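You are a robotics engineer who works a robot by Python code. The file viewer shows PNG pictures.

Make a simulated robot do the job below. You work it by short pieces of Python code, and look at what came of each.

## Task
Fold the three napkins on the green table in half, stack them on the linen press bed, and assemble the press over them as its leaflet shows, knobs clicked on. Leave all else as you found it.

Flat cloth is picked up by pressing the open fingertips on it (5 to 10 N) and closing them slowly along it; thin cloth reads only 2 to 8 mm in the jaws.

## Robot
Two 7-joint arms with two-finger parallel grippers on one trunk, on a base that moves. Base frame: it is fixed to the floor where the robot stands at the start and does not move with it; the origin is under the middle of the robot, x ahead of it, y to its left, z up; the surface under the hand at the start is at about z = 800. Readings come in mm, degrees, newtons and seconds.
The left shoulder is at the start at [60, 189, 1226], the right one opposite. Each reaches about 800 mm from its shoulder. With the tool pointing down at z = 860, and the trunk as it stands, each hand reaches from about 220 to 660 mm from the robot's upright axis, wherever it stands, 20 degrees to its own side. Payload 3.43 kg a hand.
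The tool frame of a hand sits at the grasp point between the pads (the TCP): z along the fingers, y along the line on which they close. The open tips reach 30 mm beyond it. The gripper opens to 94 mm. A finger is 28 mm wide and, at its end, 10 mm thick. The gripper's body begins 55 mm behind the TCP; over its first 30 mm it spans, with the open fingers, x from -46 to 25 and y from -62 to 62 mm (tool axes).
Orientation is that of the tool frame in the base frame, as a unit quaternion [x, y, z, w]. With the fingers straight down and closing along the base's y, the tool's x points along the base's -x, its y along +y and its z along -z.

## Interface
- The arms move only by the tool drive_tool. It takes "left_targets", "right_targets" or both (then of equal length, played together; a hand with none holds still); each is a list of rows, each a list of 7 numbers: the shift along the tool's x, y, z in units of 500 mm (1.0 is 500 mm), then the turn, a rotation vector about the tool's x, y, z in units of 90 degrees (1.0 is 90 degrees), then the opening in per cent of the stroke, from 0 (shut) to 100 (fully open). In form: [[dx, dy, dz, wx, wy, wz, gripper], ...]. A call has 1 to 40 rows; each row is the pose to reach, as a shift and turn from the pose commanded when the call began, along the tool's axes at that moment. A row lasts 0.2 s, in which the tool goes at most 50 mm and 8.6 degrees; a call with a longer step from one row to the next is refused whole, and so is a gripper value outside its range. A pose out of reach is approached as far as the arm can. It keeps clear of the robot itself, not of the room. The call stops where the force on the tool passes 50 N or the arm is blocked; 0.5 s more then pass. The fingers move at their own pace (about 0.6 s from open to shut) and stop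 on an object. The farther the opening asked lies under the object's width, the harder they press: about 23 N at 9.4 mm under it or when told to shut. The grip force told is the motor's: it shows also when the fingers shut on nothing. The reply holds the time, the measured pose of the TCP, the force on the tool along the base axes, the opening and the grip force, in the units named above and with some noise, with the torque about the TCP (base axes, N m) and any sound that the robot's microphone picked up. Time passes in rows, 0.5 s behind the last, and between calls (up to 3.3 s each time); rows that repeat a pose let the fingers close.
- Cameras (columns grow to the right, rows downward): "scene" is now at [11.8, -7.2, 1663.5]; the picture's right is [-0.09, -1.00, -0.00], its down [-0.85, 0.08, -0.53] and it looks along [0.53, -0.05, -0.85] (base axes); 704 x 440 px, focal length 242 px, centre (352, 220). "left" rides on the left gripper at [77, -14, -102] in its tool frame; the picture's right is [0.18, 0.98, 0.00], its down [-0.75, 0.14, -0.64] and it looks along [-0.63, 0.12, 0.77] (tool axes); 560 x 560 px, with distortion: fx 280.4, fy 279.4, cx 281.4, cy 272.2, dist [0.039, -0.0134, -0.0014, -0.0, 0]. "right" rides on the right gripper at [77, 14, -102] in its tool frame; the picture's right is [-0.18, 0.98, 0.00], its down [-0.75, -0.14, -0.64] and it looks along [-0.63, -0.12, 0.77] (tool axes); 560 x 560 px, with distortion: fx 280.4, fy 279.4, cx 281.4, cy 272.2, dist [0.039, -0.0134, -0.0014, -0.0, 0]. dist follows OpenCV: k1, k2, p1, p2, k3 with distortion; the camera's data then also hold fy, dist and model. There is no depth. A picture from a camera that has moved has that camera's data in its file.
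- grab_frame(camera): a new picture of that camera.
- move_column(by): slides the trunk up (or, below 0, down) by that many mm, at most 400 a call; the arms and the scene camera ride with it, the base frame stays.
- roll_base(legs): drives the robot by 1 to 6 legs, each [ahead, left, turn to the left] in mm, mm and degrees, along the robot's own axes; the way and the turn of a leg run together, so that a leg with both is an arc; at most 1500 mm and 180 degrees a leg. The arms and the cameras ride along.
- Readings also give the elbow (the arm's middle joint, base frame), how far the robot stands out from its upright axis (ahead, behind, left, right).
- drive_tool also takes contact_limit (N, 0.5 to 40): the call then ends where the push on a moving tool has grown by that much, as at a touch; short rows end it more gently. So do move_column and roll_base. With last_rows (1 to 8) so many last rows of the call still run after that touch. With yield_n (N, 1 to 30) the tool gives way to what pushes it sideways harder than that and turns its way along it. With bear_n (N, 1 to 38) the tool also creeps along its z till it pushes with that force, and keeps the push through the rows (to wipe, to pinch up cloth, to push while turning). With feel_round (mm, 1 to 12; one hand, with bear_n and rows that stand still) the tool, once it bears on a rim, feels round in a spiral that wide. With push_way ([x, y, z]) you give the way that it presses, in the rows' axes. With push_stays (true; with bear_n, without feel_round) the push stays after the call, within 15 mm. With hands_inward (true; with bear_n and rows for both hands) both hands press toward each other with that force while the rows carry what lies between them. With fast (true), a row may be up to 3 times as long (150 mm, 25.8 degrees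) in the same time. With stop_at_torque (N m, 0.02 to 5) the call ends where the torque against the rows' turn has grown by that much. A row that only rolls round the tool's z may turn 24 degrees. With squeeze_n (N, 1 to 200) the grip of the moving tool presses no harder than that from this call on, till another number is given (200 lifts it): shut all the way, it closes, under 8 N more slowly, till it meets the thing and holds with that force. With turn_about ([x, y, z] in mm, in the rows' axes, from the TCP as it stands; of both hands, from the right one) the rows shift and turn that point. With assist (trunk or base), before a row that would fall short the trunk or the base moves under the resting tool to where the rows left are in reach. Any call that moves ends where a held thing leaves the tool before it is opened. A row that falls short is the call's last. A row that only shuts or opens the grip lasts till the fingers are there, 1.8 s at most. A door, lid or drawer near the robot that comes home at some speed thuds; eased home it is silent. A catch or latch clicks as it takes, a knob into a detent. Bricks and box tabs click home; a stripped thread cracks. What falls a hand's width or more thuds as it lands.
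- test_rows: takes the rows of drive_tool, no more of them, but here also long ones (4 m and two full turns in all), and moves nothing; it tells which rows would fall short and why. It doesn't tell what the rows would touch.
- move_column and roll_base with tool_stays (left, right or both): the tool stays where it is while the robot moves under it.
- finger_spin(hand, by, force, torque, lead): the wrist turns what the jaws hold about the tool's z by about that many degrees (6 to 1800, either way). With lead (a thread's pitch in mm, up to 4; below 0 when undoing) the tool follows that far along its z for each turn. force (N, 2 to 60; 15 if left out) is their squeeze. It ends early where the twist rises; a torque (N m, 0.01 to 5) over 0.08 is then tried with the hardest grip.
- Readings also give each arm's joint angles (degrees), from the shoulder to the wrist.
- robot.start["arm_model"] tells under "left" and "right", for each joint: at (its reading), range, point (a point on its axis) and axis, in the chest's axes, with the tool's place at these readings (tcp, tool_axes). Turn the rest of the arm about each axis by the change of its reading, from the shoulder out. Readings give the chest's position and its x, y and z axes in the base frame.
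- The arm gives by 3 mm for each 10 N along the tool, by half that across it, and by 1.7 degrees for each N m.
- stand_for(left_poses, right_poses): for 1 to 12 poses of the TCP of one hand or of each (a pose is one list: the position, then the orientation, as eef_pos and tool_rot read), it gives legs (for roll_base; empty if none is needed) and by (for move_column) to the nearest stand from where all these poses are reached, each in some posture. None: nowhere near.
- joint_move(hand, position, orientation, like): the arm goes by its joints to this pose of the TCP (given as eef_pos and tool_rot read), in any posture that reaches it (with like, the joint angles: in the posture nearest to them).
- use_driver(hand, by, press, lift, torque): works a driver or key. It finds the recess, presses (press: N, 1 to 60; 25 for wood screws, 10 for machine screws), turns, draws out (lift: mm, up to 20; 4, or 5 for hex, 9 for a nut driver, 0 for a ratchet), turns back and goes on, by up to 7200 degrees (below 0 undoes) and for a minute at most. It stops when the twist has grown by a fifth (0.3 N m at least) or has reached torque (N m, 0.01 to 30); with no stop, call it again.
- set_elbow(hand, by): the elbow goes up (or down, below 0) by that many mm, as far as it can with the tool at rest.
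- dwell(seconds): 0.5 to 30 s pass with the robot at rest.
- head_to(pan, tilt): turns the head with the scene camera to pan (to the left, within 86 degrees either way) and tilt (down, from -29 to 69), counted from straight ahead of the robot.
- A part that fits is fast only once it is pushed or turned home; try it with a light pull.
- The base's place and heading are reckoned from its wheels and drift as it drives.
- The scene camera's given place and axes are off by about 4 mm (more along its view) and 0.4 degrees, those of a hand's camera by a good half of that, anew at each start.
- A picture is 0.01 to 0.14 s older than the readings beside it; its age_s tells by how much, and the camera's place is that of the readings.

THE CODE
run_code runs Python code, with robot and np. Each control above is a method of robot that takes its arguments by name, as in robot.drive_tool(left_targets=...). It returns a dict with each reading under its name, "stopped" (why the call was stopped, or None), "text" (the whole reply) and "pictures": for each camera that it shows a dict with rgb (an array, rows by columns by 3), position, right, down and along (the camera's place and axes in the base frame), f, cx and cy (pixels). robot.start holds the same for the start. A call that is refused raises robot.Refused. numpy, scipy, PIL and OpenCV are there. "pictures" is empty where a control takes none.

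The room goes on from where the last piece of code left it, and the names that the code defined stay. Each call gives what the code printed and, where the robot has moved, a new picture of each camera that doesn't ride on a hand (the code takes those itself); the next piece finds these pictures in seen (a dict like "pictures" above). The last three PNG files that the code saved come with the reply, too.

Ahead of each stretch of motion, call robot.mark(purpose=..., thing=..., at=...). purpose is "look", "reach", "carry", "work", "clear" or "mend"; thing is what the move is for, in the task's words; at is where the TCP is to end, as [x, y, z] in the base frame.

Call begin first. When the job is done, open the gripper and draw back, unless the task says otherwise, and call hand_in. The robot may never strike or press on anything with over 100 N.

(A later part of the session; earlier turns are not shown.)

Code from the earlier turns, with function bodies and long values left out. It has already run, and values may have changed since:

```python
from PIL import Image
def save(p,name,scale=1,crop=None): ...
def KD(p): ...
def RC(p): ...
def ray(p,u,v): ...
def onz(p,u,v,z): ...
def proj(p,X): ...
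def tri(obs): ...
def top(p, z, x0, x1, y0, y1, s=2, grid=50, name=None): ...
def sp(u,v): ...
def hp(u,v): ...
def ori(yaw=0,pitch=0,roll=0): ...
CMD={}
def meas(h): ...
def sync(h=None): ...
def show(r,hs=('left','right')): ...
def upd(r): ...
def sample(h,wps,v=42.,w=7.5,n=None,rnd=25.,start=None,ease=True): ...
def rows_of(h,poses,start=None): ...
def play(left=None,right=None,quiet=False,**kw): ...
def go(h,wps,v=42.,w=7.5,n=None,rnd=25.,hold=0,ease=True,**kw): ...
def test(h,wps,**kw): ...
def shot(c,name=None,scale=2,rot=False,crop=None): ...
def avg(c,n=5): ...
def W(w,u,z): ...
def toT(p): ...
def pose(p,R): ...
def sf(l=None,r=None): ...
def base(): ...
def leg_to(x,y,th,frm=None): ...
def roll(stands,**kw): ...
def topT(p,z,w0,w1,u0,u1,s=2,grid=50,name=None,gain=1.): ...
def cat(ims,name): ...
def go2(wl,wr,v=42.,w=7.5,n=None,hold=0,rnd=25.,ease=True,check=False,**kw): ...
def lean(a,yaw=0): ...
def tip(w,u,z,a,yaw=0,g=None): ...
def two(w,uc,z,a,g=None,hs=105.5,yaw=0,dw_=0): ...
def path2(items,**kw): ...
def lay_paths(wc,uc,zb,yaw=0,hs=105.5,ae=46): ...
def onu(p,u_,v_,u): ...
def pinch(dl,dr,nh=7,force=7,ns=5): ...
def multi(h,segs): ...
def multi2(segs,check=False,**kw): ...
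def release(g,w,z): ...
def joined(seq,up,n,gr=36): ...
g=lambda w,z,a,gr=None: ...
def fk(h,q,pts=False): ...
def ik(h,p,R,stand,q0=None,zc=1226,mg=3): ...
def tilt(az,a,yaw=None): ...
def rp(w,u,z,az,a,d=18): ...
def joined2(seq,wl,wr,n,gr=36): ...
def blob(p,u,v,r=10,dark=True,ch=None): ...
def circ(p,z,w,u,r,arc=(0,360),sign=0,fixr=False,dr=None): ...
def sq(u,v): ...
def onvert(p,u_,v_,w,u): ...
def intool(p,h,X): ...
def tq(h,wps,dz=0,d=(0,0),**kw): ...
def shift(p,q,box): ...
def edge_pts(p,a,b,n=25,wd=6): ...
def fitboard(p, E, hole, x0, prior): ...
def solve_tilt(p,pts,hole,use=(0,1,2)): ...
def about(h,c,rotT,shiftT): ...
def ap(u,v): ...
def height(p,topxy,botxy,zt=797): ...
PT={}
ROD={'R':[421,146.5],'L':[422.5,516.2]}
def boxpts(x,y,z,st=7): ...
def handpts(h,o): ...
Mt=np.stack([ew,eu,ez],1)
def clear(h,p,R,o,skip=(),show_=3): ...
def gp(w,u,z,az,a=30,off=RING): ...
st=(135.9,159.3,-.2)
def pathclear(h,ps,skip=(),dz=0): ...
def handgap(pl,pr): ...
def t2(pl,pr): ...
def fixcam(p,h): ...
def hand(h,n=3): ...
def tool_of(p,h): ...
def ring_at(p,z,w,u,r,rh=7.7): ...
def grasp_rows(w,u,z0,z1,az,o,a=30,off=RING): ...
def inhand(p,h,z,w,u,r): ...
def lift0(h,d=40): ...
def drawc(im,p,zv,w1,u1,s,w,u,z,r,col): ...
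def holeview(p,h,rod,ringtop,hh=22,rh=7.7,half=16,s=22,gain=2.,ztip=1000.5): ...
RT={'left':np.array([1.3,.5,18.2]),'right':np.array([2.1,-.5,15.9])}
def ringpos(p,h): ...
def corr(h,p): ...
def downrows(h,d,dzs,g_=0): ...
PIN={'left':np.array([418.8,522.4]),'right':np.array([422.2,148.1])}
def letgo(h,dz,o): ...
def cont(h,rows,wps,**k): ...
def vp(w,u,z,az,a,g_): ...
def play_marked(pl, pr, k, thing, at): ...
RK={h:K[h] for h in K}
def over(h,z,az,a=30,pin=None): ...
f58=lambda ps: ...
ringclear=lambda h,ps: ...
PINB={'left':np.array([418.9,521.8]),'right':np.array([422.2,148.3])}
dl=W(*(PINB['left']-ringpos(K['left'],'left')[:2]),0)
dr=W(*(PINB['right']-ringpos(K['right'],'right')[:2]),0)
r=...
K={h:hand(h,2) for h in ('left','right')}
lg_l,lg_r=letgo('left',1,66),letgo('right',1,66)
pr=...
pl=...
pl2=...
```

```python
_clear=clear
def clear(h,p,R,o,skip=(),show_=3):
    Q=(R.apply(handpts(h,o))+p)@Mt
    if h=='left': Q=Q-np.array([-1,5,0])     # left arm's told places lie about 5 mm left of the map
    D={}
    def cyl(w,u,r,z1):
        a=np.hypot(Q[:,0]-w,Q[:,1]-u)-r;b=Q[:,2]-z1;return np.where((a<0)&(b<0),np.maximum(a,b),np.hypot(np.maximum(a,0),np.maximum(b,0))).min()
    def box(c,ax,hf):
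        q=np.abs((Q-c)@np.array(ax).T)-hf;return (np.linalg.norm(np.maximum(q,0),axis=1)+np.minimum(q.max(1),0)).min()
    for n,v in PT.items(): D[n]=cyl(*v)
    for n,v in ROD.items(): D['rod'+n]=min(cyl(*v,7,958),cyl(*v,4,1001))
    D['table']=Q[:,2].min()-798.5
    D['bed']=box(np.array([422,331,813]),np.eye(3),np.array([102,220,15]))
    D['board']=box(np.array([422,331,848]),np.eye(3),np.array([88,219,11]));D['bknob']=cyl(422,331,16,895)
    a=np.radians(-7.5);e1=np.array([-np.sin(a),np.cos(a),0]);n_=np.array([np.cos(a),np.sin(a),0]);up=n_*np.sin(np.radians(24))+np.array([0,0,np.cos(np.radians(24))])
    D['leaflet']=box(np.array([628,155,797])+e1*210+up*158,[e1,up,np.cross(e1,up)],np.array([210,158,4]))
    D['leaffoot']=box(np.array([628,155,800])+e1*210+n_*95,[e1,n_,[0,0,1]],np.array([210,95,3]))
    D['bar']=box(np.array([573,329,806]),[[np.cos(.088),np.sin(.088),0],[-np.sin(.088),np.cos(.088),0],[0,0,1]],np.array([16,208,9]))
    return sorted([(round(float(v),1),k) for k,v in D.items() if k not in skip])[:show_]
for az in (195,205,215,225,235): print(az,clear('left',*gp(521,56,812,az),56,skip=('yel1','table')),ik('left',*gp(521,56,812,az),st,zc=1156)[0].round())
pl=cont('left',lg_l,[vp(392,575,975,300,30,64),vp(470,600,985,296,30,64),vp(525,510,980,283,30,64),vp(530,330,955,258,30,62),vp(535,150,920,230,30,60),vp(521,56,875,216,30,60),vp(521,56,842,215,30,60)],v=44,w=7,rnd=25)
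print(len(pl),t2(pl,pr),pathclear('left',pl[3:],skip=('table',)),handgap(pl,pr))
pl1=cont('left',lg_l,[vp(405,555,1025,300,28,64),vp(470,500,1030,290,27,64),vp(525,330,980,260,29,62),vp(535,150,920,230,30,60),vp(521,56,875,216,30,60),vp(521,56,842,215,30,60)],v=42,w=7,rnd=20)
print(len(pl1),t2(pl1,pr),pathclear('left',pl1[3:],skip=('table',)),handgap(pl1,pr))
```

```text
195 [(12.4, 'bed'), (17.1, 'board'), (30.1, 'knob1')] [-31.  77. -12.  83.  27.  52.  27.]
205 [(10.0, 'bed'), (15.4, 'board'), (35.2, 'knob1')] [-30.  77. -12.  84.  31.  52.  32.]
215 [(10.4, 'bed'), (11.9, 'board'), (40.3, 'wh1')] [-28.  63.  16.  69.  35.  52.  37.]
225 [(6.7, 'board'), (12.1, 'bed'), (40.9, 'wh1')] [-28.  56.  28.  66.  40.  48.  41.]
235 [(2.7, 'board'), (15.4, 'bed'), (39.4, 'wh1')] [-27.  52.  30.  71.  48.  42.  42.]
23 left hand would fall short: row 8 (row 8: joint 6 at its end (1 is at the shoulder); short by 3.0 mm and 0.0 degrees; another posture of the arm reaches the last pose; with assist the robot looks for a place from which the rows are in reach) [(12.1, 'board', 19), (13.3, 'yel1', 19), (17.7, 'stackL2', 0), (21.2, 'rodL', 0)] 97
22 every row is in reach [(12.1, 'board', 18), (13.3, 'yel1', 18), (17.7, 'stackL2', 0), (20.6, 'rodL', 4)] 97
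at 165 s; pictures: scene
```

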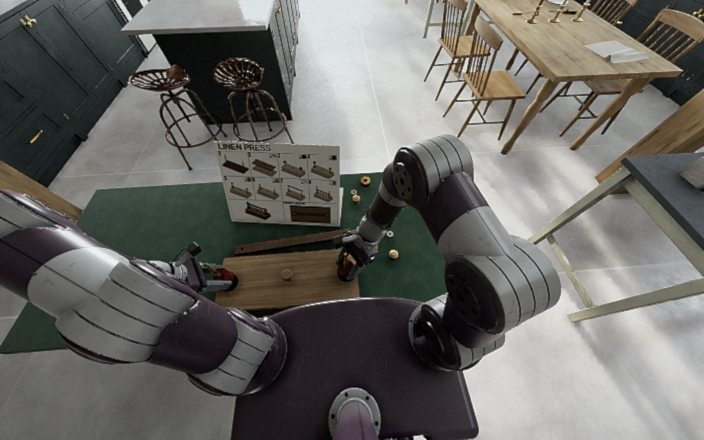

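```python
robot.mark(purpose='clear',thing='red rings',at=lg_r[-1][0].tolist())
play_marked(pl1,pr,2,'yellow rings',pr[-1][0])
K={h:hand(h) for h in ('left','right')}
Y={}
for h,a_ in (('left',(521,56,20.7)),('right',(832.5,32.7,20.7))): Y[h]=ring_at(K[h],821,*a_);print(h,Y[h])
cat([K['left']['rgb'],K['right']['rgb']],'t.png')
YK=dict(K)
```

```text
t 171.1 stopped: None
  left [529.4 -79.5 866.4] ypr [ 20.2 -30.1   0.1] F [-0.2, 1.3, 0.4] T [-0.16, 0.0, 0.07] w 56.3 g 0.0 q [-28, 57, 19, 71, 34, 53, 38]
  right [ 802.3 -193.8  866.9] ypr [-155.4  -29.7   -0.1] F [-0.6, 0.1, 0.3] T [-0.05, -0.06, -0.03] w 55.7 g 0.1 q [1, 73, 12, 43, 36, 33, 112]
  | left joints allow a turn about the tool's z of: [210.0, -130.0]
  | right joints allow a turn about the tool's z of: [60.0, -290.0]
left (array([520.7,  55.6,  20.4]), array([520.9,  55.3,   7.5]))
right (array([832. ,  31.2,  20.4]), array([832.3,  31.1,   7.5]))
at 171 s; pictures: scene, t.png
```

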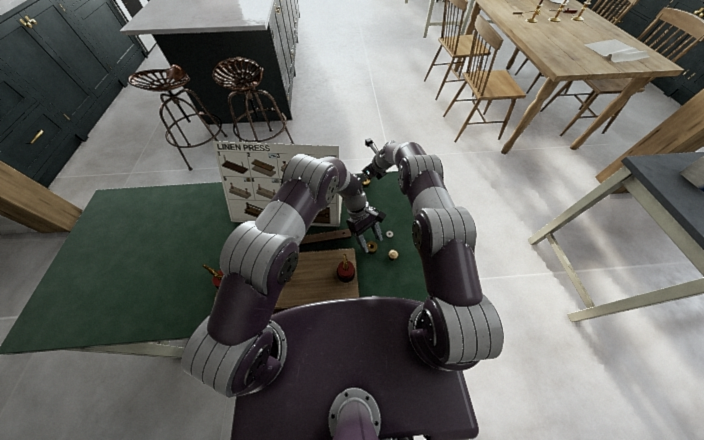

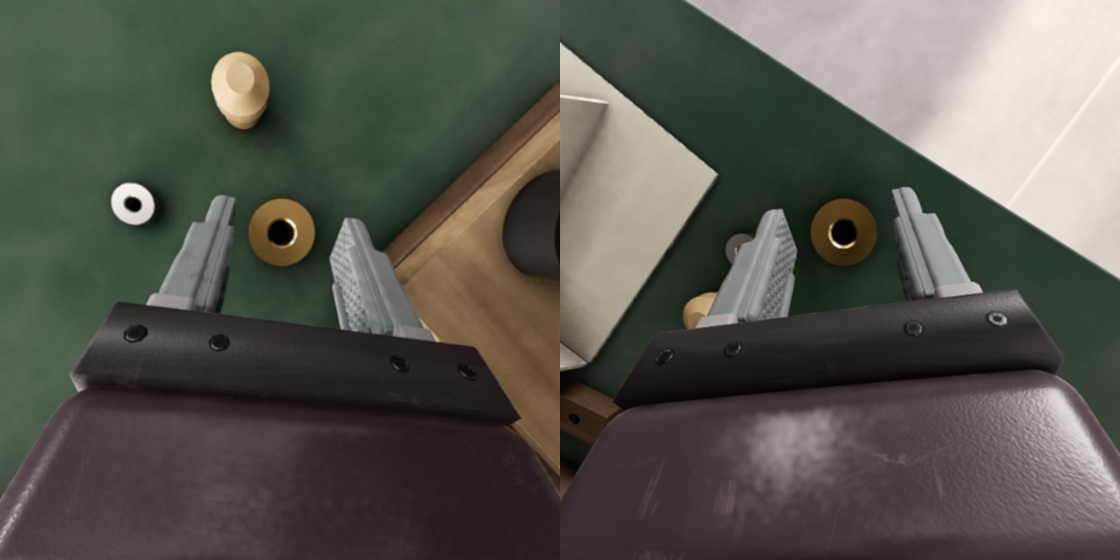

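```python
pl=grasp_rows(*Y['left'][0][:2],842,812,215,60);pr=grasp_rows(*Y['right'][0][:2],842,811.5,40,60)
robot.mark(purpose='reach',thing='yellow rings',at=pr[-1][0].tolist())
r=play(pl,pr)
K={h:hand(h) for h in ('left','right')}
for h in K:
    c,hc,x=inhand(K[h],h,821,*Y[h][0]);RT[h]=intool(K[h],h,W(c[0],c[1],821));print(h,c,hc,RT[h])
YK2=dict(K)
PT.pop('yel1');PT.pop('yel2')
pl=sample('left',[lift0('left',45),vp(535,130,915,232,30,0),vp(525,330,1000,265,30,0),vp(460,480,1028,292,30,0),over('left',1036,300,pin=PINB['left']-[1.2,2.0])],v=38,w=7,rnd=25)
pr=[CMD['right']+(0,)]*1+sample('right',[lift0('right',50),vp(660,-20,930,66,30,0),vp(480,70,1020,102,30,0),over('right',1037,120,pin=PINB['right']-[1.0,1.5])],v=38,w=7,rnd=30)
t=t2(pl,pr);print(len(pl),len(pr),t)
f58=lambda ps:[(a,b,44) for a,b,c in ps]
cl,cr,hg=pathclear('left',f58(pl),skip=('table',)),pathclear('right',f58(pr),skip=('table',)),handgap(pl,pr);print(cl,cr,hg,ringclear('left',pl),ringclear('right',pr))
if 'every row' in t and cl[0][0]>10 and cr[0][0]>10 and hg>50 and 35<r['left_width']<43 and 35<r['right_width']<43:
    robot.mark(purpose='carry',thing='yellow rings',at=pl[-1][0].tolist())
    play(pl,pr)
    K={h:hand(h,5) for h in ('left','right')}
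    cat([holeview(K[h],h,PINB[h],RT[h],gain=1.4) for h in K],'t.png')
```

```text
t 173.4 stopped: None
  left [529.  -80.1 836.7] ypr [ 20.1 -30.2   0.1] F [-0.9, 1.1, 0.3] T [-0.23, -0.05, 0.1] w 39.7 g 23.3 q [-28, 62, 20, 68, 35, 51, 36]
  right [ 801.6 -194.8  836.5] ypr [-155.2  -30.     0.1] F [0.4, 0.4, 1.0] T [-0.05, -0.12, 0.01] w 38.7 g 22.8 q [1, 79, 11, 40, 37, 33, 110]
  | left joints allow a turn about the tool's z of: [210.0, -130.0]
  | right joints allow a turn about the tool's z of: [60.0, -290.0]
left [520.7  55.9  20.4] [520.8  55.7   7.6] [ 2.4  0.7 20.5]
right [832.4  30.   20.3] [832.5  29.9   7.6] [ 0.7 -0.7 17.9]
17 17 every row is in reach
[(16.6, 'board', 1), (22.6, 'bed', 0), (24.4, 'rodL', 15), (41.4, 'knob1', 0)] [(24.7, 'rodR', 16), (29.9, 'wh2', 0), (45.4, 'knob2', 0), (66.5, 'leaffoot', 0)] 98 77.95167302943375 57.18081953274063
t 178.0 stopped: None
  left [ 538.2  404.1 1052.2] ypr [104.9 -30.2   0.1] F [-0.9, 1.7, -2.8] T [-0.21, -0.1, 0.02] w 39.7 g 22.7 q [59, 6, 29, 111, 32, 55, 37]
  right [ 447.7   21.5 1052.3] ypr [-75.4 -29.9   0. ] F [-1.0, -0.1, -1.8] T [-0.05, -0.14, -0.06] w 38.7 g 22.6 q [-16, -2, 36, 113, 40, 49, 45]
  | left joints allow a turn about the tool's z of: [210.0, -130.0]
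  | right joints allow a turn about the tool's z of: [130.0, -220.0]
left ring top [ 417.7  521.3 1036.5] cam [ 435.3  526.3 1179.1]
right ring top [ 422.   147.1 1037. ] cam [ 432.7  158.2 1179.2]
at 178 s; pictures: scene, t.png
```

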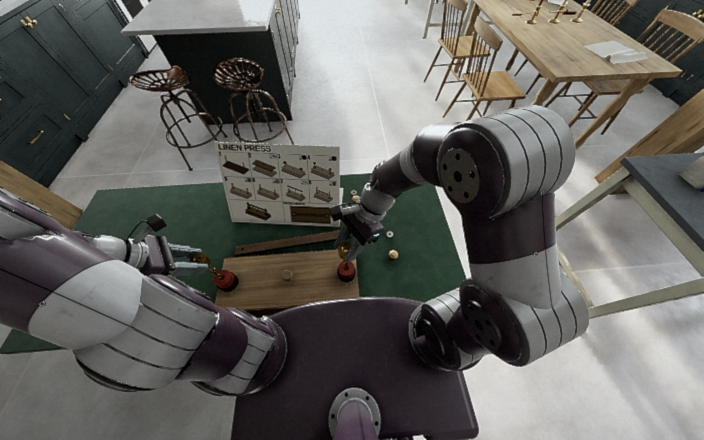

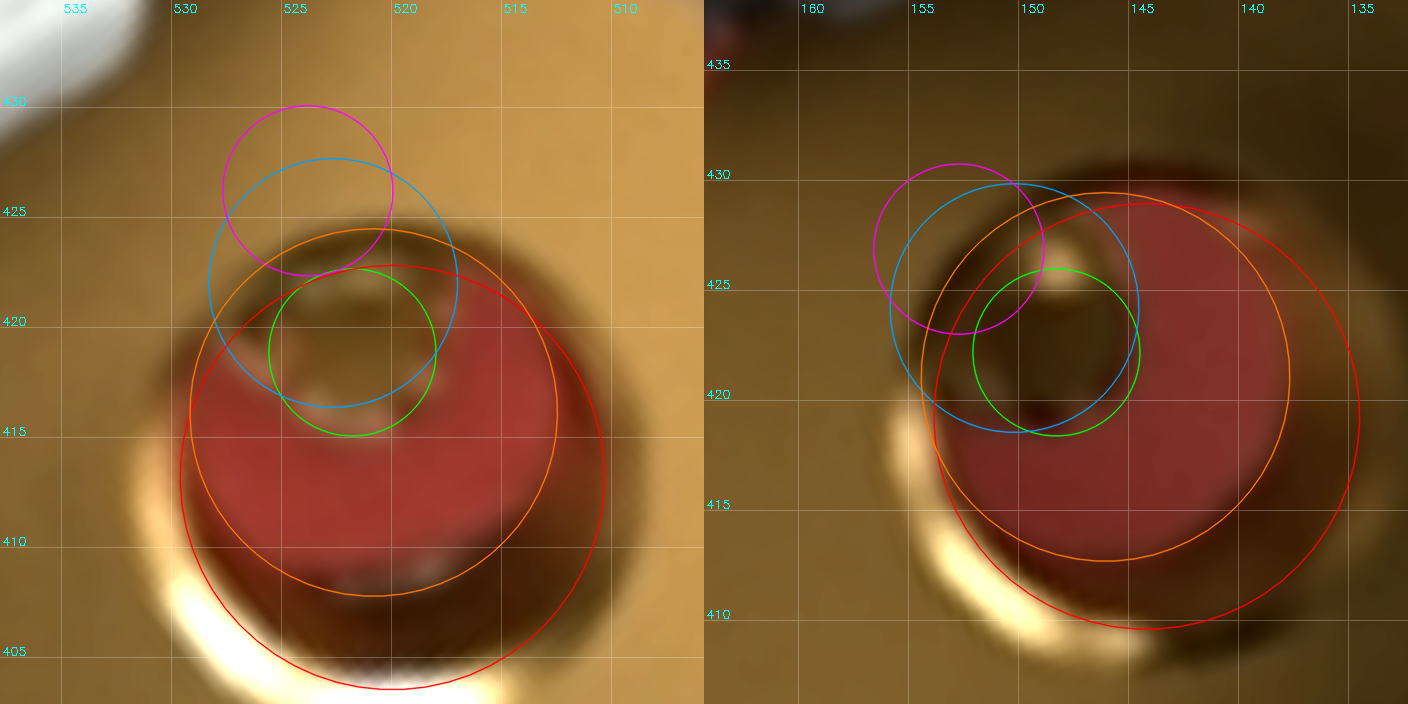

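```python
dl=W(.8,.3,0);dr=W(.1,1.5,0)
r=play(downrows('left',dl,(2,12,28,44,51)),downrows('right',dr,(2,12,28,44,51)),quiet=True)
r=play(downrows('left',0,(5,10,15)),downrows('right',0,(5,10,15)),contact_limit=8,quiet=True)
if not r['stopped']:
    r=play(downrows('left',0,(12,28,38,42)),downrows('right',0,(12,28,38,42)))
K={h:hand(h,2) for h in ('left','right')}
for h in K: print(ringpos(K[h],h))
for nm,p,w_,u_ in [('wh1',YK['left'],571,-21),('wh1',YK2['left'],571,-21),('wh2',RK['right'],784,84)]:
    print(nm,[(z,)+tuple(np.round(np.r_[ring_at(p,z,w_,u_,12.2,4.2)],1).tolist()) for z in (808,812)])
cat([topT(YK['left'],811,545,600,-50,10,10,grid=10),topT(RK['right'],811,760,815,55,115,10,grid=10,gain=1.5)],'t.png')
save(RK['right'],'r.png',10,(0,220,110,360));save(YK['left'],'l.png',8,(90,30,290,240))
```

```text
t 181.5 stopped: None
  left [539.2 404.1 944.8] ypr [104.8 -30.3   0.1] F [-1.1, 1.4, -1.4] T [-0.25, -0.14, 0.02] w 39.7 g 23.5 q [59, 21, 36, 106, 43, 40, 22]
  right [448.2  22.5 944.3] ypr [-75.4 -29.9   0. ] F [-1.1, -0.2, -1.5] T [-0.06, -0.15, -0.07] w 38.7 g 22.8 q [-16, 9, 52, 103, 54, 37, 27]
  | left joints allow a turn about the tool's z of: [210.0, -150.0]
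  | right joints allow a turn about the tool's z of: [160.0, -210.0]
[418.9 521.2 929.1]
[422.1 148.3 929. ]
wh1 [(808, 571.6, -20.6, 12.5, 571.7, -20.5, 4.2), (812, 570.6, -19.3, 12.2, 570.8, -19.2, 4.2)]
wh1 [(808, 571.5, -20.5, 12.5, 571.4, -20.3, 4.3), (812, 570.3, -19.0, 12.2, 570.3, -18.8, 4.2)]
wh2 [(808, 784.6, 84.2, 12.1, 785.0, 83.5, 4.0), (812, 786.0, 80.6, 11.9, 786.5, 79.9, 3.9)]
at 182 s; pictures: scene, t.png, r.png, l.png
```

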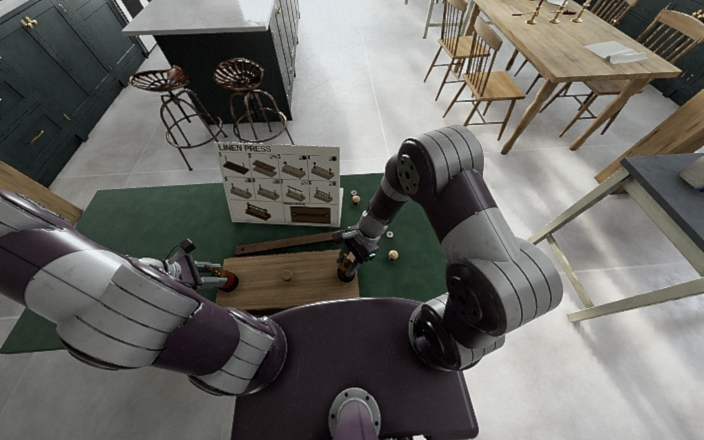

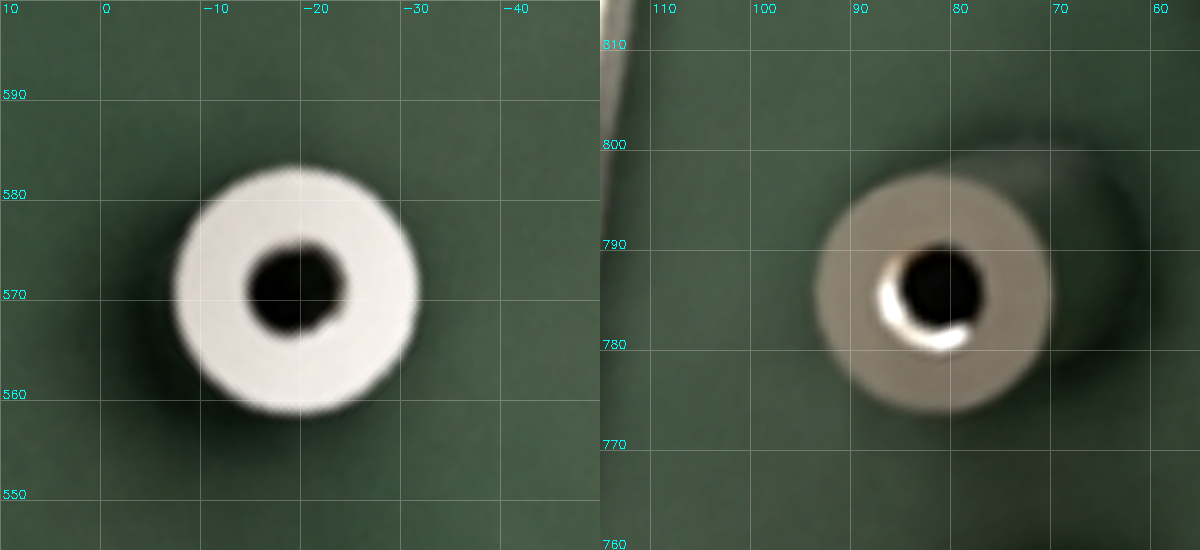

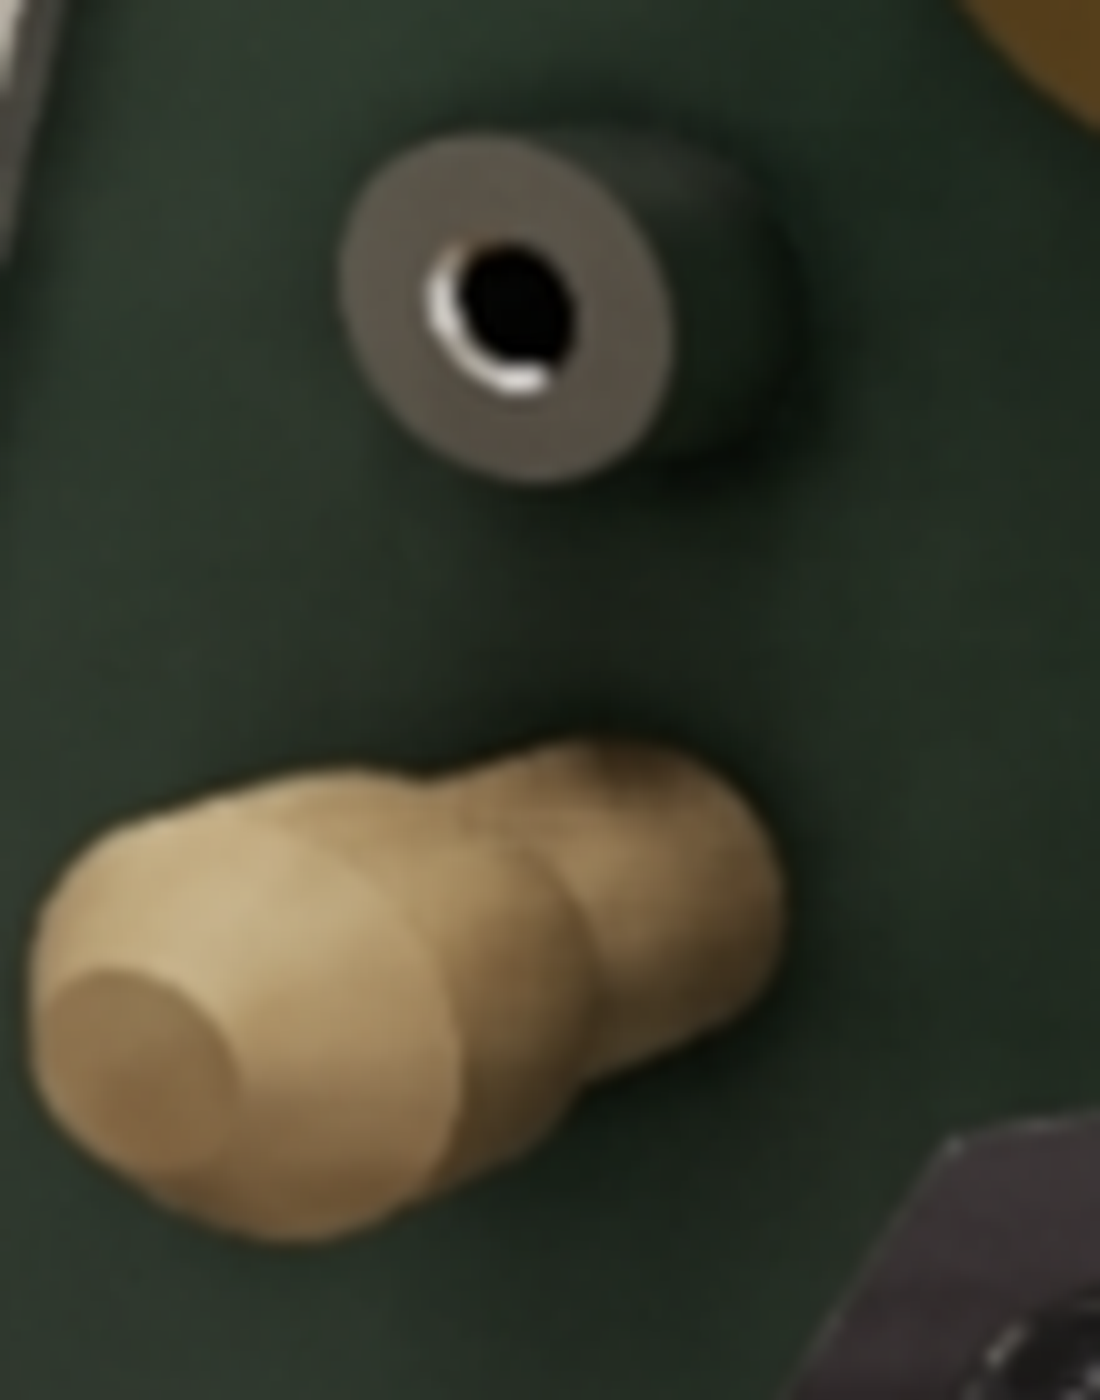

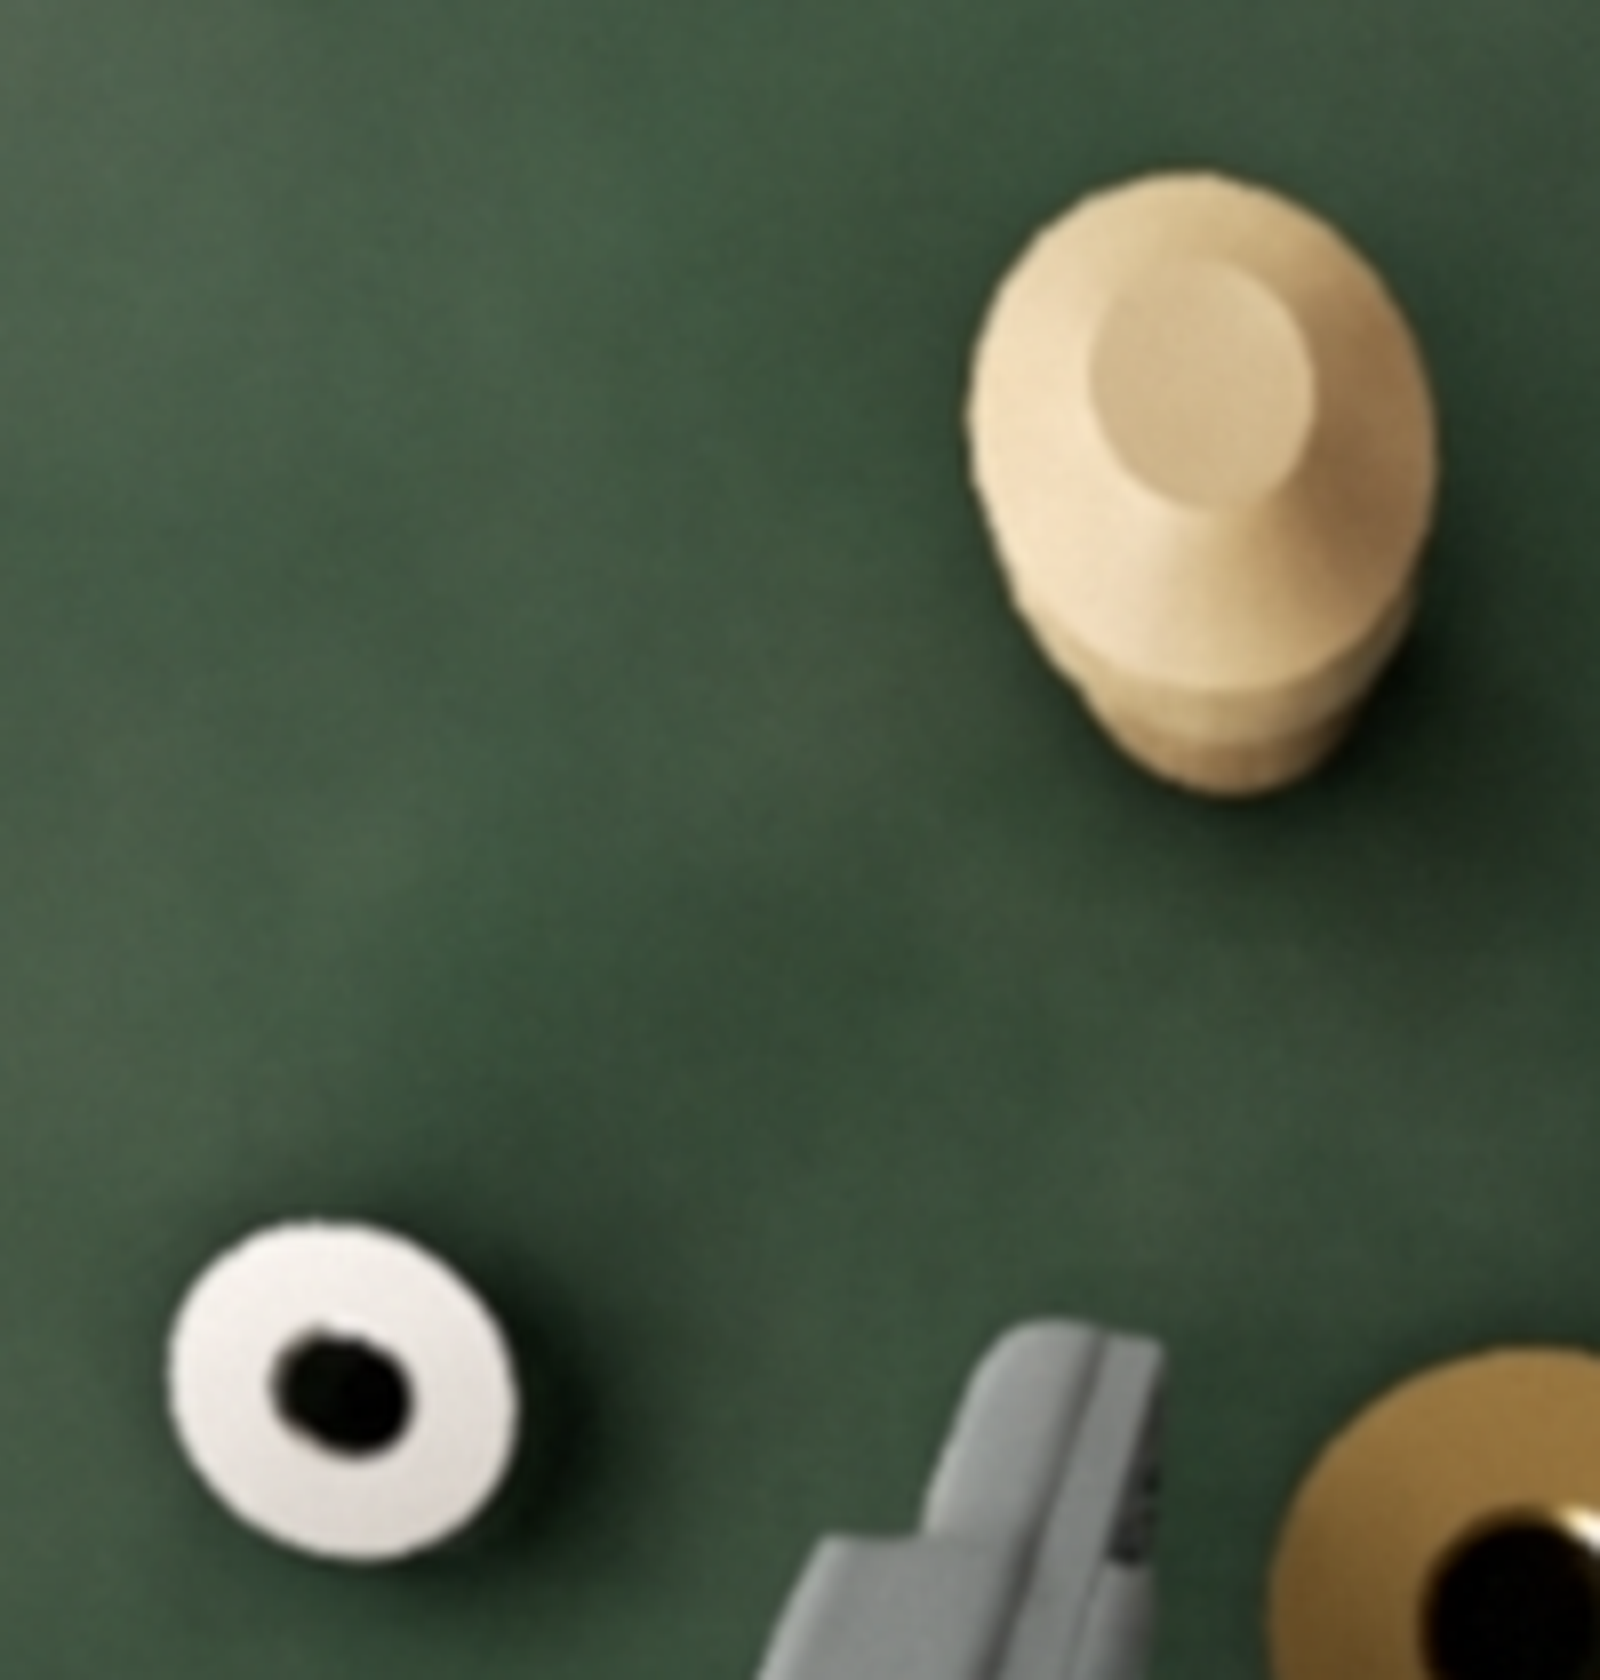

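```python
p=RK['right']
def kp(u,v): return (u/10-.5,220+v/10-.5)
print('knob2 base',circ(p,799,734,83,11,arc=(200,340)))
b=circ(p,799,734,83,11,arc=(200,340))
print('top',onvert(p,*kp(138,1070),b[0],b[1]),'rim',[(z,circ(p,z,b[0],b[1],14.5,arc=(190,400)).round(1).tolist()) for z in (828,831,834)])
p=YK['left']
for z in (826,830,834,838,842): print(z,circ(p,z,*toT(onz(p,90+1203/8-.5,30+432/8-.5,z))[:2],14.5),circ(p,z,*toT(onz(p,90+1202/8-.5,30+385/8-.5,z))[:2],7),circ(YK2['left'],z,480,-15,14.5))
PT['knob2']=[734,83,15.5,839];PT['wh2']=[785,83,12,811];PT['wh1']=[572,-25,12,811];PT['knob1']=[481,-20,15.5,839]
def woff(a): 
    s,c=np.sin(np.radians(a)),np.cos(np.radians(a));x=-8*min(1,a/30);up=4.5-(14+x)*s
    return np.array([x+up*s,0,30-up*c])
for a in (12,20,30):
    for az in (25,35,45,60,75,90):
        P_=gp(785,83,805.5,az,a,woff(a));q,e=ik('right',*P_,st,zc=1156)
        print(a,az,clear('right',*P_,36,skip=('wh2','table'),show_=2),q.round().astype(int).tolist(),round(e,1))
for a in (20,30):
  for az in (225,240,255):
    P_=gp(571,-20,805.5,az,a,woff(a));q,e=ik('left',*P_,st,zc=1156);print('L',a,az,clear('left',*P_,38,skip=('wh1','table'),show_=2),q.round().astype(int).tolist(),round(e,1))
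```

```text
knob2 base [734.6  83.8  12.5]
top [734.6  83.8 828.7] rim [(828, [739.2, 78.0, 15.0]), (831, [741.2, 75.1, 14.8]), (834, [738.2, 78.8, 7.0])]
826 [481.  -14.9  15.2] [478.8 -17.1   7.3] [480.7 -14.8  15.2]
830 [482.1 -13.6  14.9] [479.9 -15.7   7.1] [482.1 -13.3  14.8]
834 [483.2 -12.3  14.5] [481.1 -14.4   7. ] [483.4 -11.7  14.3]
838 [484.4 -11.   14.1] [482.3 -13.    6.8] [484.8 -10.2  13.9]
842 [485.4  -9.7  13.8] [483.4 -11.7   6.6] [486.1  -8.6  13.4]
12 25 [(12.2, 'knob2'), (18.6, 'leaffoot')] [-10, 79, 8, 38, 5, 44, 161] 0.0
12 35 [(7.7, 'knob2'), (19.3, 'leaffoot')] [-9, 80, 7, 36, 7, 46, 149] 0.0
12 45 [(1.9, 'knob2'), (20.9, 'leaffoot')] [-8, 83, 5, 34, 10, 49, 137] 0.0
12 60 [(-3.3, 'knob2'), (24.9, 'leaffoot')] [-7, 92, -12, 41, 12, 52, 120] 1.7
12 75 [(-1.2, 'knob2'), (30.8, 'leaffoot')] [-7, 92, -12, 42, 14, 52, 104] 10.3
12 90 [(0.5, 'knob2'), (30.8, 'leaffoot')] [-7, 91, -12, 44, 15, 52, 89] 19.8
20 25 [(8.8, 'knob2'), (19.1, 'leaffoot')] [-9, 70, 16, 48, 12, 28, 154] 0.0
20 35 [(4.8, 'knob2'), (19.5, 'leaffoot')] [-8, 71, 15, 46, 18, 31, 138] 0.0
20 45 [(-0.9, 'knob2'), (20.9, 'leaffoot')] [-6, 74, 13, 44, 22, 36, 125] 0.0
20 60 [(-4.5, 'knob2'), (24.6, 'leaffoot')] [-5, 80, 8, 38, 23, 45, 109] 0.0
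20 75 [(-1.2, 'knob2'), (30.2, 'leaffoot')] [-4, 91, -1, 28, -157, -58, -82] 0.0
20 90 [(0.5, 'knob2'), (30.2, 'leaffoot')] [-4, 103, -12, 20, -159, -68, -94] 9.2
30 25 [(3.4, 'knob2'), (20.8, 'leaffoot')] [-8, 63, 24, 56, 44, 13, 121] 0.0
30 35 [(1.6, 'knob2'), (21.1, 'leaffoot')] [-6, 65, 22, 54, 49, 19, 107] 0.0
30 45 [(-3.8, 'knob2'), (22.2, 'leaffoot')] [-4, 68, 19, 51, 48, 27, 98] 0.0
30 60 [(-5.6, 'knob2'), (25.6, 'leaffoot')] [-2, 75, 14, 44, 42, 39, 90] 0.0
30 75 [(-1.2, 'knob2'), (30.8, 'leaffoot')] [-1, 87, 3, 33, -144, -54, -95] 0.0
30 90 [(0.5, 'knob2'), (30.8, 'leaffoot')] [0, 104, -12, 20, -148, -69, -101] 10.8
L 20 225 [(42.2, 'knob1'), (77.0, 'bar')] [-36, 74, 8, 52, 25, 52, 64] 0.0
L 20 240 [(38.8, 'knob1'), (64.5, 'board')] [-36, 65, 19, 53, 29, 44, 75] 0.0
L 20 255 [(38.2, 'knob1'), (59.9, 'board')] [-37, 61, 23, 58, 33, 35, 85] 0.0
L 30 225 [(41.6, 'knob1'), (52.1, 'leaflet')] [-32, 76, 12, 43, -146, -60, -123] 0.0
L 30 240 [(40.0, 'knob1'), (57.6, 'leaflet')] [-32, 67, 20, 52, 42, 48, 62] 0.0
L 30 255 [(38.6, 'knob1'), (48.6, 'board')] [-33, 60, 25, 60, 52, 37, 65] 0.0
at 182 s; pictures: none, as the robot has not moved
```

```python
PT['knob2']=[738.5,79,15.2,827];PT['knob2t']=[738.5,79,9,835];PT['knob1']=[482,-19.5,15.2,827];PT['knob1t']=[482,-19.5,9,835];PT['wh2']=[785.5,82,12,811]
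PT['stackR3']=[421,146.5,20.5,926];PT['stackL3']=[421,517,20.5,926]
for k in ('stackL','stackL2'): PT[k][1]=517
for a in (14,17,20):
    for az in (18,22,26):
        P_=gp(785.5,82,805.5,az,a,woff(a));q,e=ik('right',*P_,st,zc=1156)
        print(a,az,clear('right',*P_,36,skip=('wh2','table'),show_=3),q.round().astype(int).tolist(),round(e,1))
def wp_(w,u,z,az,a,g_): return gp(w,u,z,az,a,woff(a))+(g_,)
lg_l,lg_r=letgo('left',1,56),letgo('right',2,56)
pr=cont('right',lg_r,[vp(475,75,975,112,29,52),vp(640,20,935,66,24,46),wp_(785.5,78,900,26,17,39),wp_(785.5,82,850,22,17,39)],v=42,w=8,rnd=25)
pl=cont('left',lg_l,[vp(405,550,1025,300,28,54),vp(470,495,1030,290,27,52),vp(530,320,985,270,29,48),vp(565,110,915,255,30,44),wp_(571,-20,865,250,30,42),wp_(571,-20,835,250,30,42)],v=42,w=7,rnd=20)
print(len(pl),len(pr),t2(pl,pr))
print(pathclear('left',pl[3:],skip=('table',)),pathclear('right',pr[3:],skip=('table',)),handgap(pl,pr))
```

```text
14 18 [(14.5, 'knob2'), (18.4, 'knob2t'), (19.7, 'leaffoot')] [-10, 84, -8, 54, 4, 36, 169] 0.6
14 22 [(13.2, 'knob2'), (16.9, 'knob2t'), (19.6, 'leaffoot')] [-10, 76, 11, 41, 5, 39, 164] 0.0
14 26 [(12.0, 'knob2'), (15.7, 'knob2t'), (19.6, 'leaffoot')] [-9, 76, 10, 40, 6, 40, 159] 0.0
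17 18 [(13.6, 'knob2'), (17.2, 'knob2t'), (19.9, 'leaffoot')] [-10, 72, 14, 45, 5, 32, 168] 0.0
17 22 [(12.3, 'knob2'), (15.8, 'knob2t'), (19.7, 'leaffoot')] [-9, 73, 14, 45, 7, 33, 162] 0.0
17 26 [(11.1, 'knob2'), (14.5, 'knob2t'), (19.7, 'leaffoot')] [-9, 73, 13, 44, 9, 34, 156] 0.0
20 18 [(12.8, 'knob2'), (16.1, 'knob2t'), (20.2, 'leaffoot')] [-10, 69, 16, 48, 7, 26, 166] 0.0
20 22 [(11.4, 'knob2'), (14.6, 'knob2t'), (20.0, 'leaffoot')] [-9, 70, 16, 48, 10, 27, 159] 0.0
20 26 [(10.2, 'knob2'), (13.3, 'knob2t'), (19.9, 'leaffoot')] [-9, 70, 16, 48, 13, 28, 152] 0.0
23 19 every row is in reach
[(17.1, 'rodL', 0), (21.2, 'wh1', 19), (21.3, 'stackL3', 0), (39.4, 'stackL2', 0)] [(17.5, 'rodR', 0), (18.6, 'stackR3', 0), (18.8, 'leaflet', 14), (27.7, 'knob2', 15)] 23
at 182 s; pictures: scene
```

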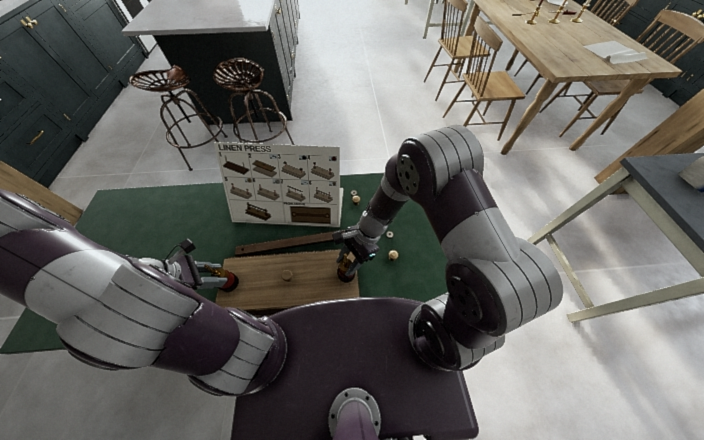

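```python
pr=cont('right',lg_r,[vp(475,75,975,112,29,52),vp(620,-40,940,70,24,46),wp_(740,-95,905,32,18,39)],v=40,w=8,rnd=25)
t=t2(pl,pr);hg=handgap(pl,pr);print(len(pl),len(pr),t,hg,pathclear('right',pr[3:],skip=('table',)))
if 'every row' in t and hg>60:
    robot.mark(purpose='clear',thing='yellow rings',at=lg_r[-1][0].tolist())
    play_marked(pl,pr,2,'steel spacers',pl[-1][0])
    K={h:hand(h) for h in ('left','right')}
    WL=ring_at(K['left'],811,571,-20,12.2,4.2);print(WL,ring_at(K['right'],811,785.5,82,12.2,4.2))
    cat([K['left']['rgb'],K['right']['rgb']],'t.png')
```

```text
23 18 every row is in reach 60 [(17.5, 'rodR', 0), (18.6, 'stackR3', 0), (37.4, 'stackR2', 0), (58.6, 'stackR', 0)]
at 182 s; pictures: scene
```

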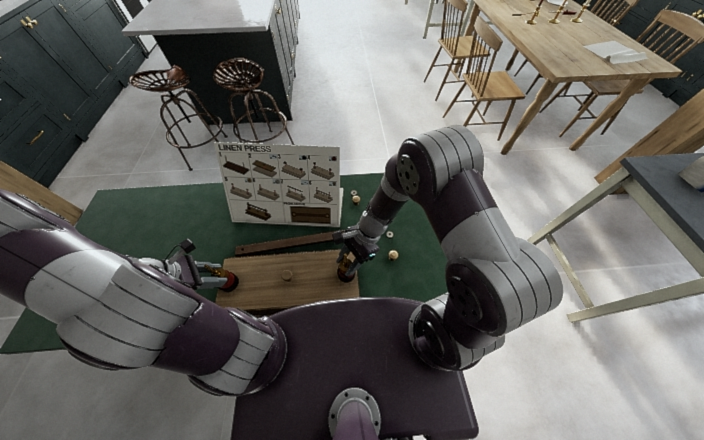

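```python
pr=cont('right',lg_r,[vp(475,75,975,112,29,52),vp(620,-50,940,70,24,46),wp_(750,-110,905,32,18,39)],v=40,w=8,rnd=25)
t=t2(pl,pr);hg=handgap(pl,pr);print(len(pl),len(pr),t,hg)
if 'every row' in t and hg>55:
    robot.mark(purpose='clear',thing='yellow rings',at=lg_r[-1][0].tolist())
    play_marked(pl,pr,2,'steel spacers',pl[-1][0])
    K={h:hand(h) for h in ('left','right')}
    WL=ring_at(K['left'],811,571,-20,12.2,4.2);print(WL)
    cat([K['left']['rgb'],K['right']['rgb']],'t.png')
```

```text
23 18 every row is in reach 76
t 187.6 stopped: None
  left [ 552.8 -163.9  863.6] ypr [ 55.1 -30.1   0. ] F [-0.8, 2.0, 0.0] T [-0.25, -0.06, 0.11] w 40.6 g 0.0 q [-32, 60, 19, 65, 50, 40, 63]
  right [ 689.4 -306.1  934. ] ypr [-163.3  -17.9    0.2] F [-0.6, 0.1, 0.5] T [-0.03, -0.09, -0.02] w 36.5 g 0.0 q [13, 51, 17, 65, 22, 35, 118]
  | left joints allow a turn about the tool's z of: [250.0, -110.0]
  | right joints allow a turn about the tool's z of: [50.0, -290.0]
(array([572.8, -19.7,  12.2]), array([572.9, -20. ,   3.9]))
at 188 s; pictures: scene, t.png
```

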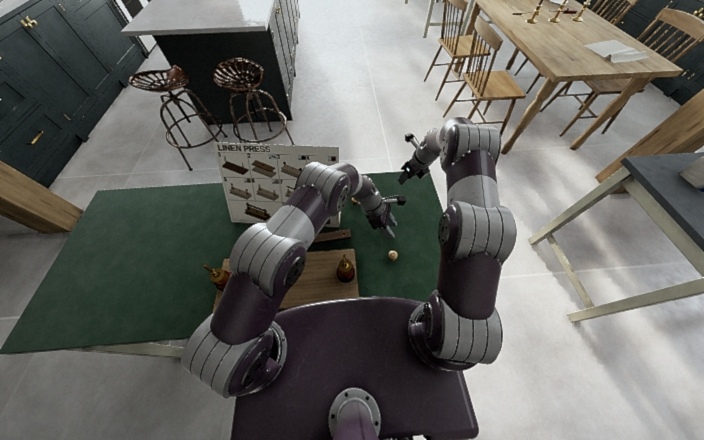

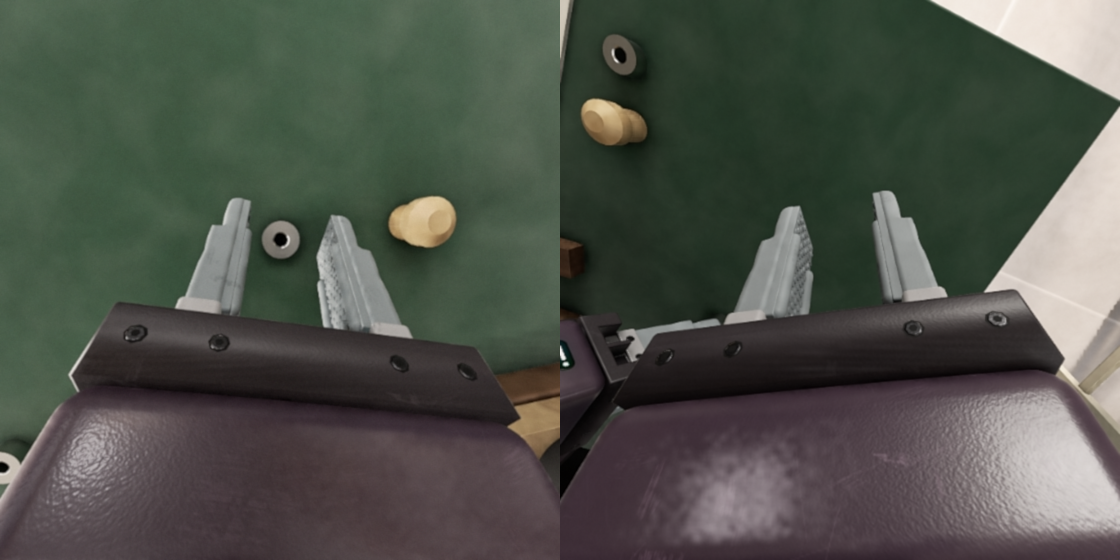

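```python
robot.mark(purpose='reach',thing='steel spacers',at=wp_(572.8,-19.7,805,250,30,0)[0].tolist())
r=play(left=grasp_rows(572.8,-19.7,835,805,250,42,30,woff(30)))
Kl=hand('left',4);c,hc=ring_at(Kl,811,572.8,-19.7,12.2,4.2);RT['left']=intool(Kl,'left',W(c[0],c[1],811));print(c,hc,RT['left'])
WK=Kl
save(Kl,'l.png',5,(200,160,380,300))
PT.pop('wh1')
pl=sample('left',[lift0('left',50),vp(560,110,915,255,30,0),vp(525,330,1000,272,30,0),vp(460,480,1026,293,30,0),over('left',1021,300,pin=PINB['left']-[.2,1.3])],v=38,w=7,rnd=25)
pr=[CMD['right']+(39,)]*6+sample('right',[wp_(785,60,895,24,17,39),wp_(785.5,82,868,22,17,39),wp_(785.5,82,845,22,17,39)],v=28,w=7,rnd=15)
t=t2(pl,pr);print(len(pl),len(pr),t)
f58=lambda ps:[(a,b,26) for a,b,c in ps]
cl,cr,hg=pathclear('left',f58(pl),skip=('table',)),pathclear('right',pr,skip=('table',)),handgap(pl,pr);print(cl,cr,hg,[toT(p+R.apply(RT['left'])) for p,R,_ in pl[-4:]])
```

```text
t 189.3 stopped: None
  left [ 555.  -163.7  834. ] ypr [ 55.2 -30.    0.2] F [-0.8, 1.6, 0.7] T [-0.25, -0.06, 0.11] w 23.0 g 22.7 q [-32, 65, 19, 61, 50, 39, 62]
  | left joints allow a turn about the tool's z of: [250.0, -110.0]
[574.5 -20.4  12.2] [574.8 -20.6   4.1] [-3.2  0.2 25.5]
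19 16 every row is in reach
[(13.7, 'rodL', 18), (45.5, 'leaflet', 4), (51.4, 'knob1', 0), (53.7, 'board', 4)] [(20.3, 'leaflet', 14), (24.6, 'knob2', 15), (27.3, 'knob2t', 15), (30.7, 'wh2', 15)] 74 [array([ 472.7,  450.2, 1021.4]), array([ 455.6,  481.3, 1024.9]), array([ 431.5,  507.8, 1022.7]), array([ 418.7,  520.5, 1021. ])]
at 189 s; pictures: scene, l.png
```

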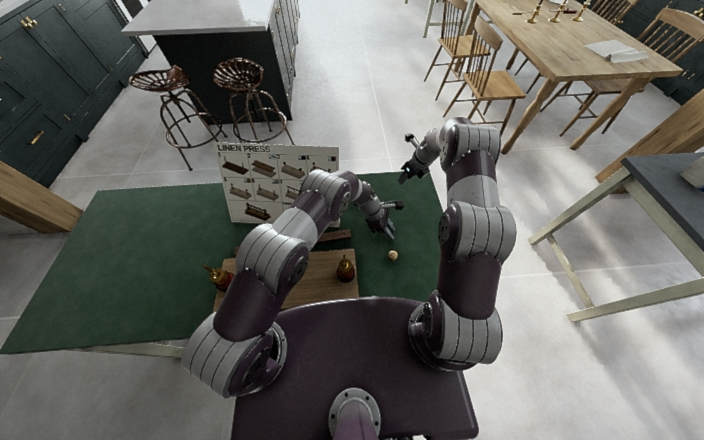

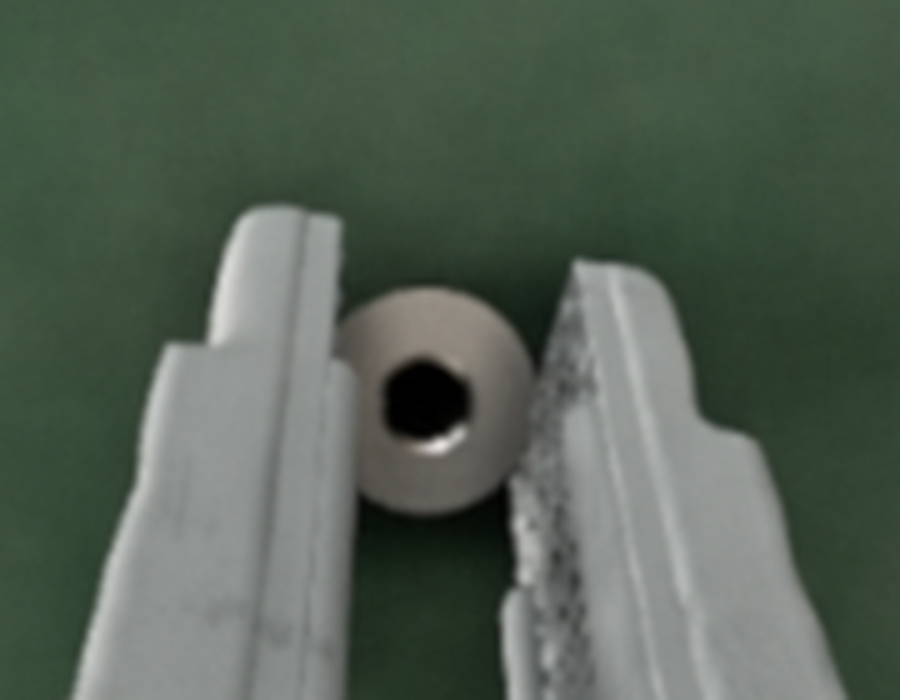

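```python
robot.mark(purpose='carry',thing='steel spacers',at=pl[-1][0].tolist())
play(pl,pr)
K={h:hand(h,5) for h in ('left','right')}
WR=ring_at(K['right'],811,785.5,82,12.2,4.2);print(WR)
im=holeview(K['left'],'left',PINB['left'],RT['left'],hh=12,rh=4.2,half=16,gain=1.4)
cat([im,np.array(Image.fromarray(K['right']['rgb']).crop((150,100,430,380)).resize((704,704),Image.LANCZOS))],'t.png')
WK2=K['right']
```

```text
t 194.1 stopped: None
  left [ 539.3  402.5 1044.1] ypr [104.9 -29.9  -0.1] F [-1.0, 1.8, -1.0] T [-0.24, -0.12, 0.02] w 23.0 g 23.1 q [59, 8, 28, 112, 33, 53, 36]
  right [ 774.  -129.4  874.2] ypr [-173.1  -16.9    0.2] F [-0.7, 0.0, 0.5] T [-0.01, -0.09, 0.0] w 36.5 g 0.0 q [-9, 67, 12, 53, 7, 32, 162]
  | left joints allow a turn about the tool's z of: [210.0, -130.0]
  | right joints allow a turn about the tool's z of: [10.0, -330.0]
(array([785.4,  85.1,  12.1]), array([785.8,  84.9,   4. ]))
left ring top [ 418.9  522.3 1021.1] cam [ 437.4  524.2 1171. ]
at 194 s; pictures: scene, t.png
```

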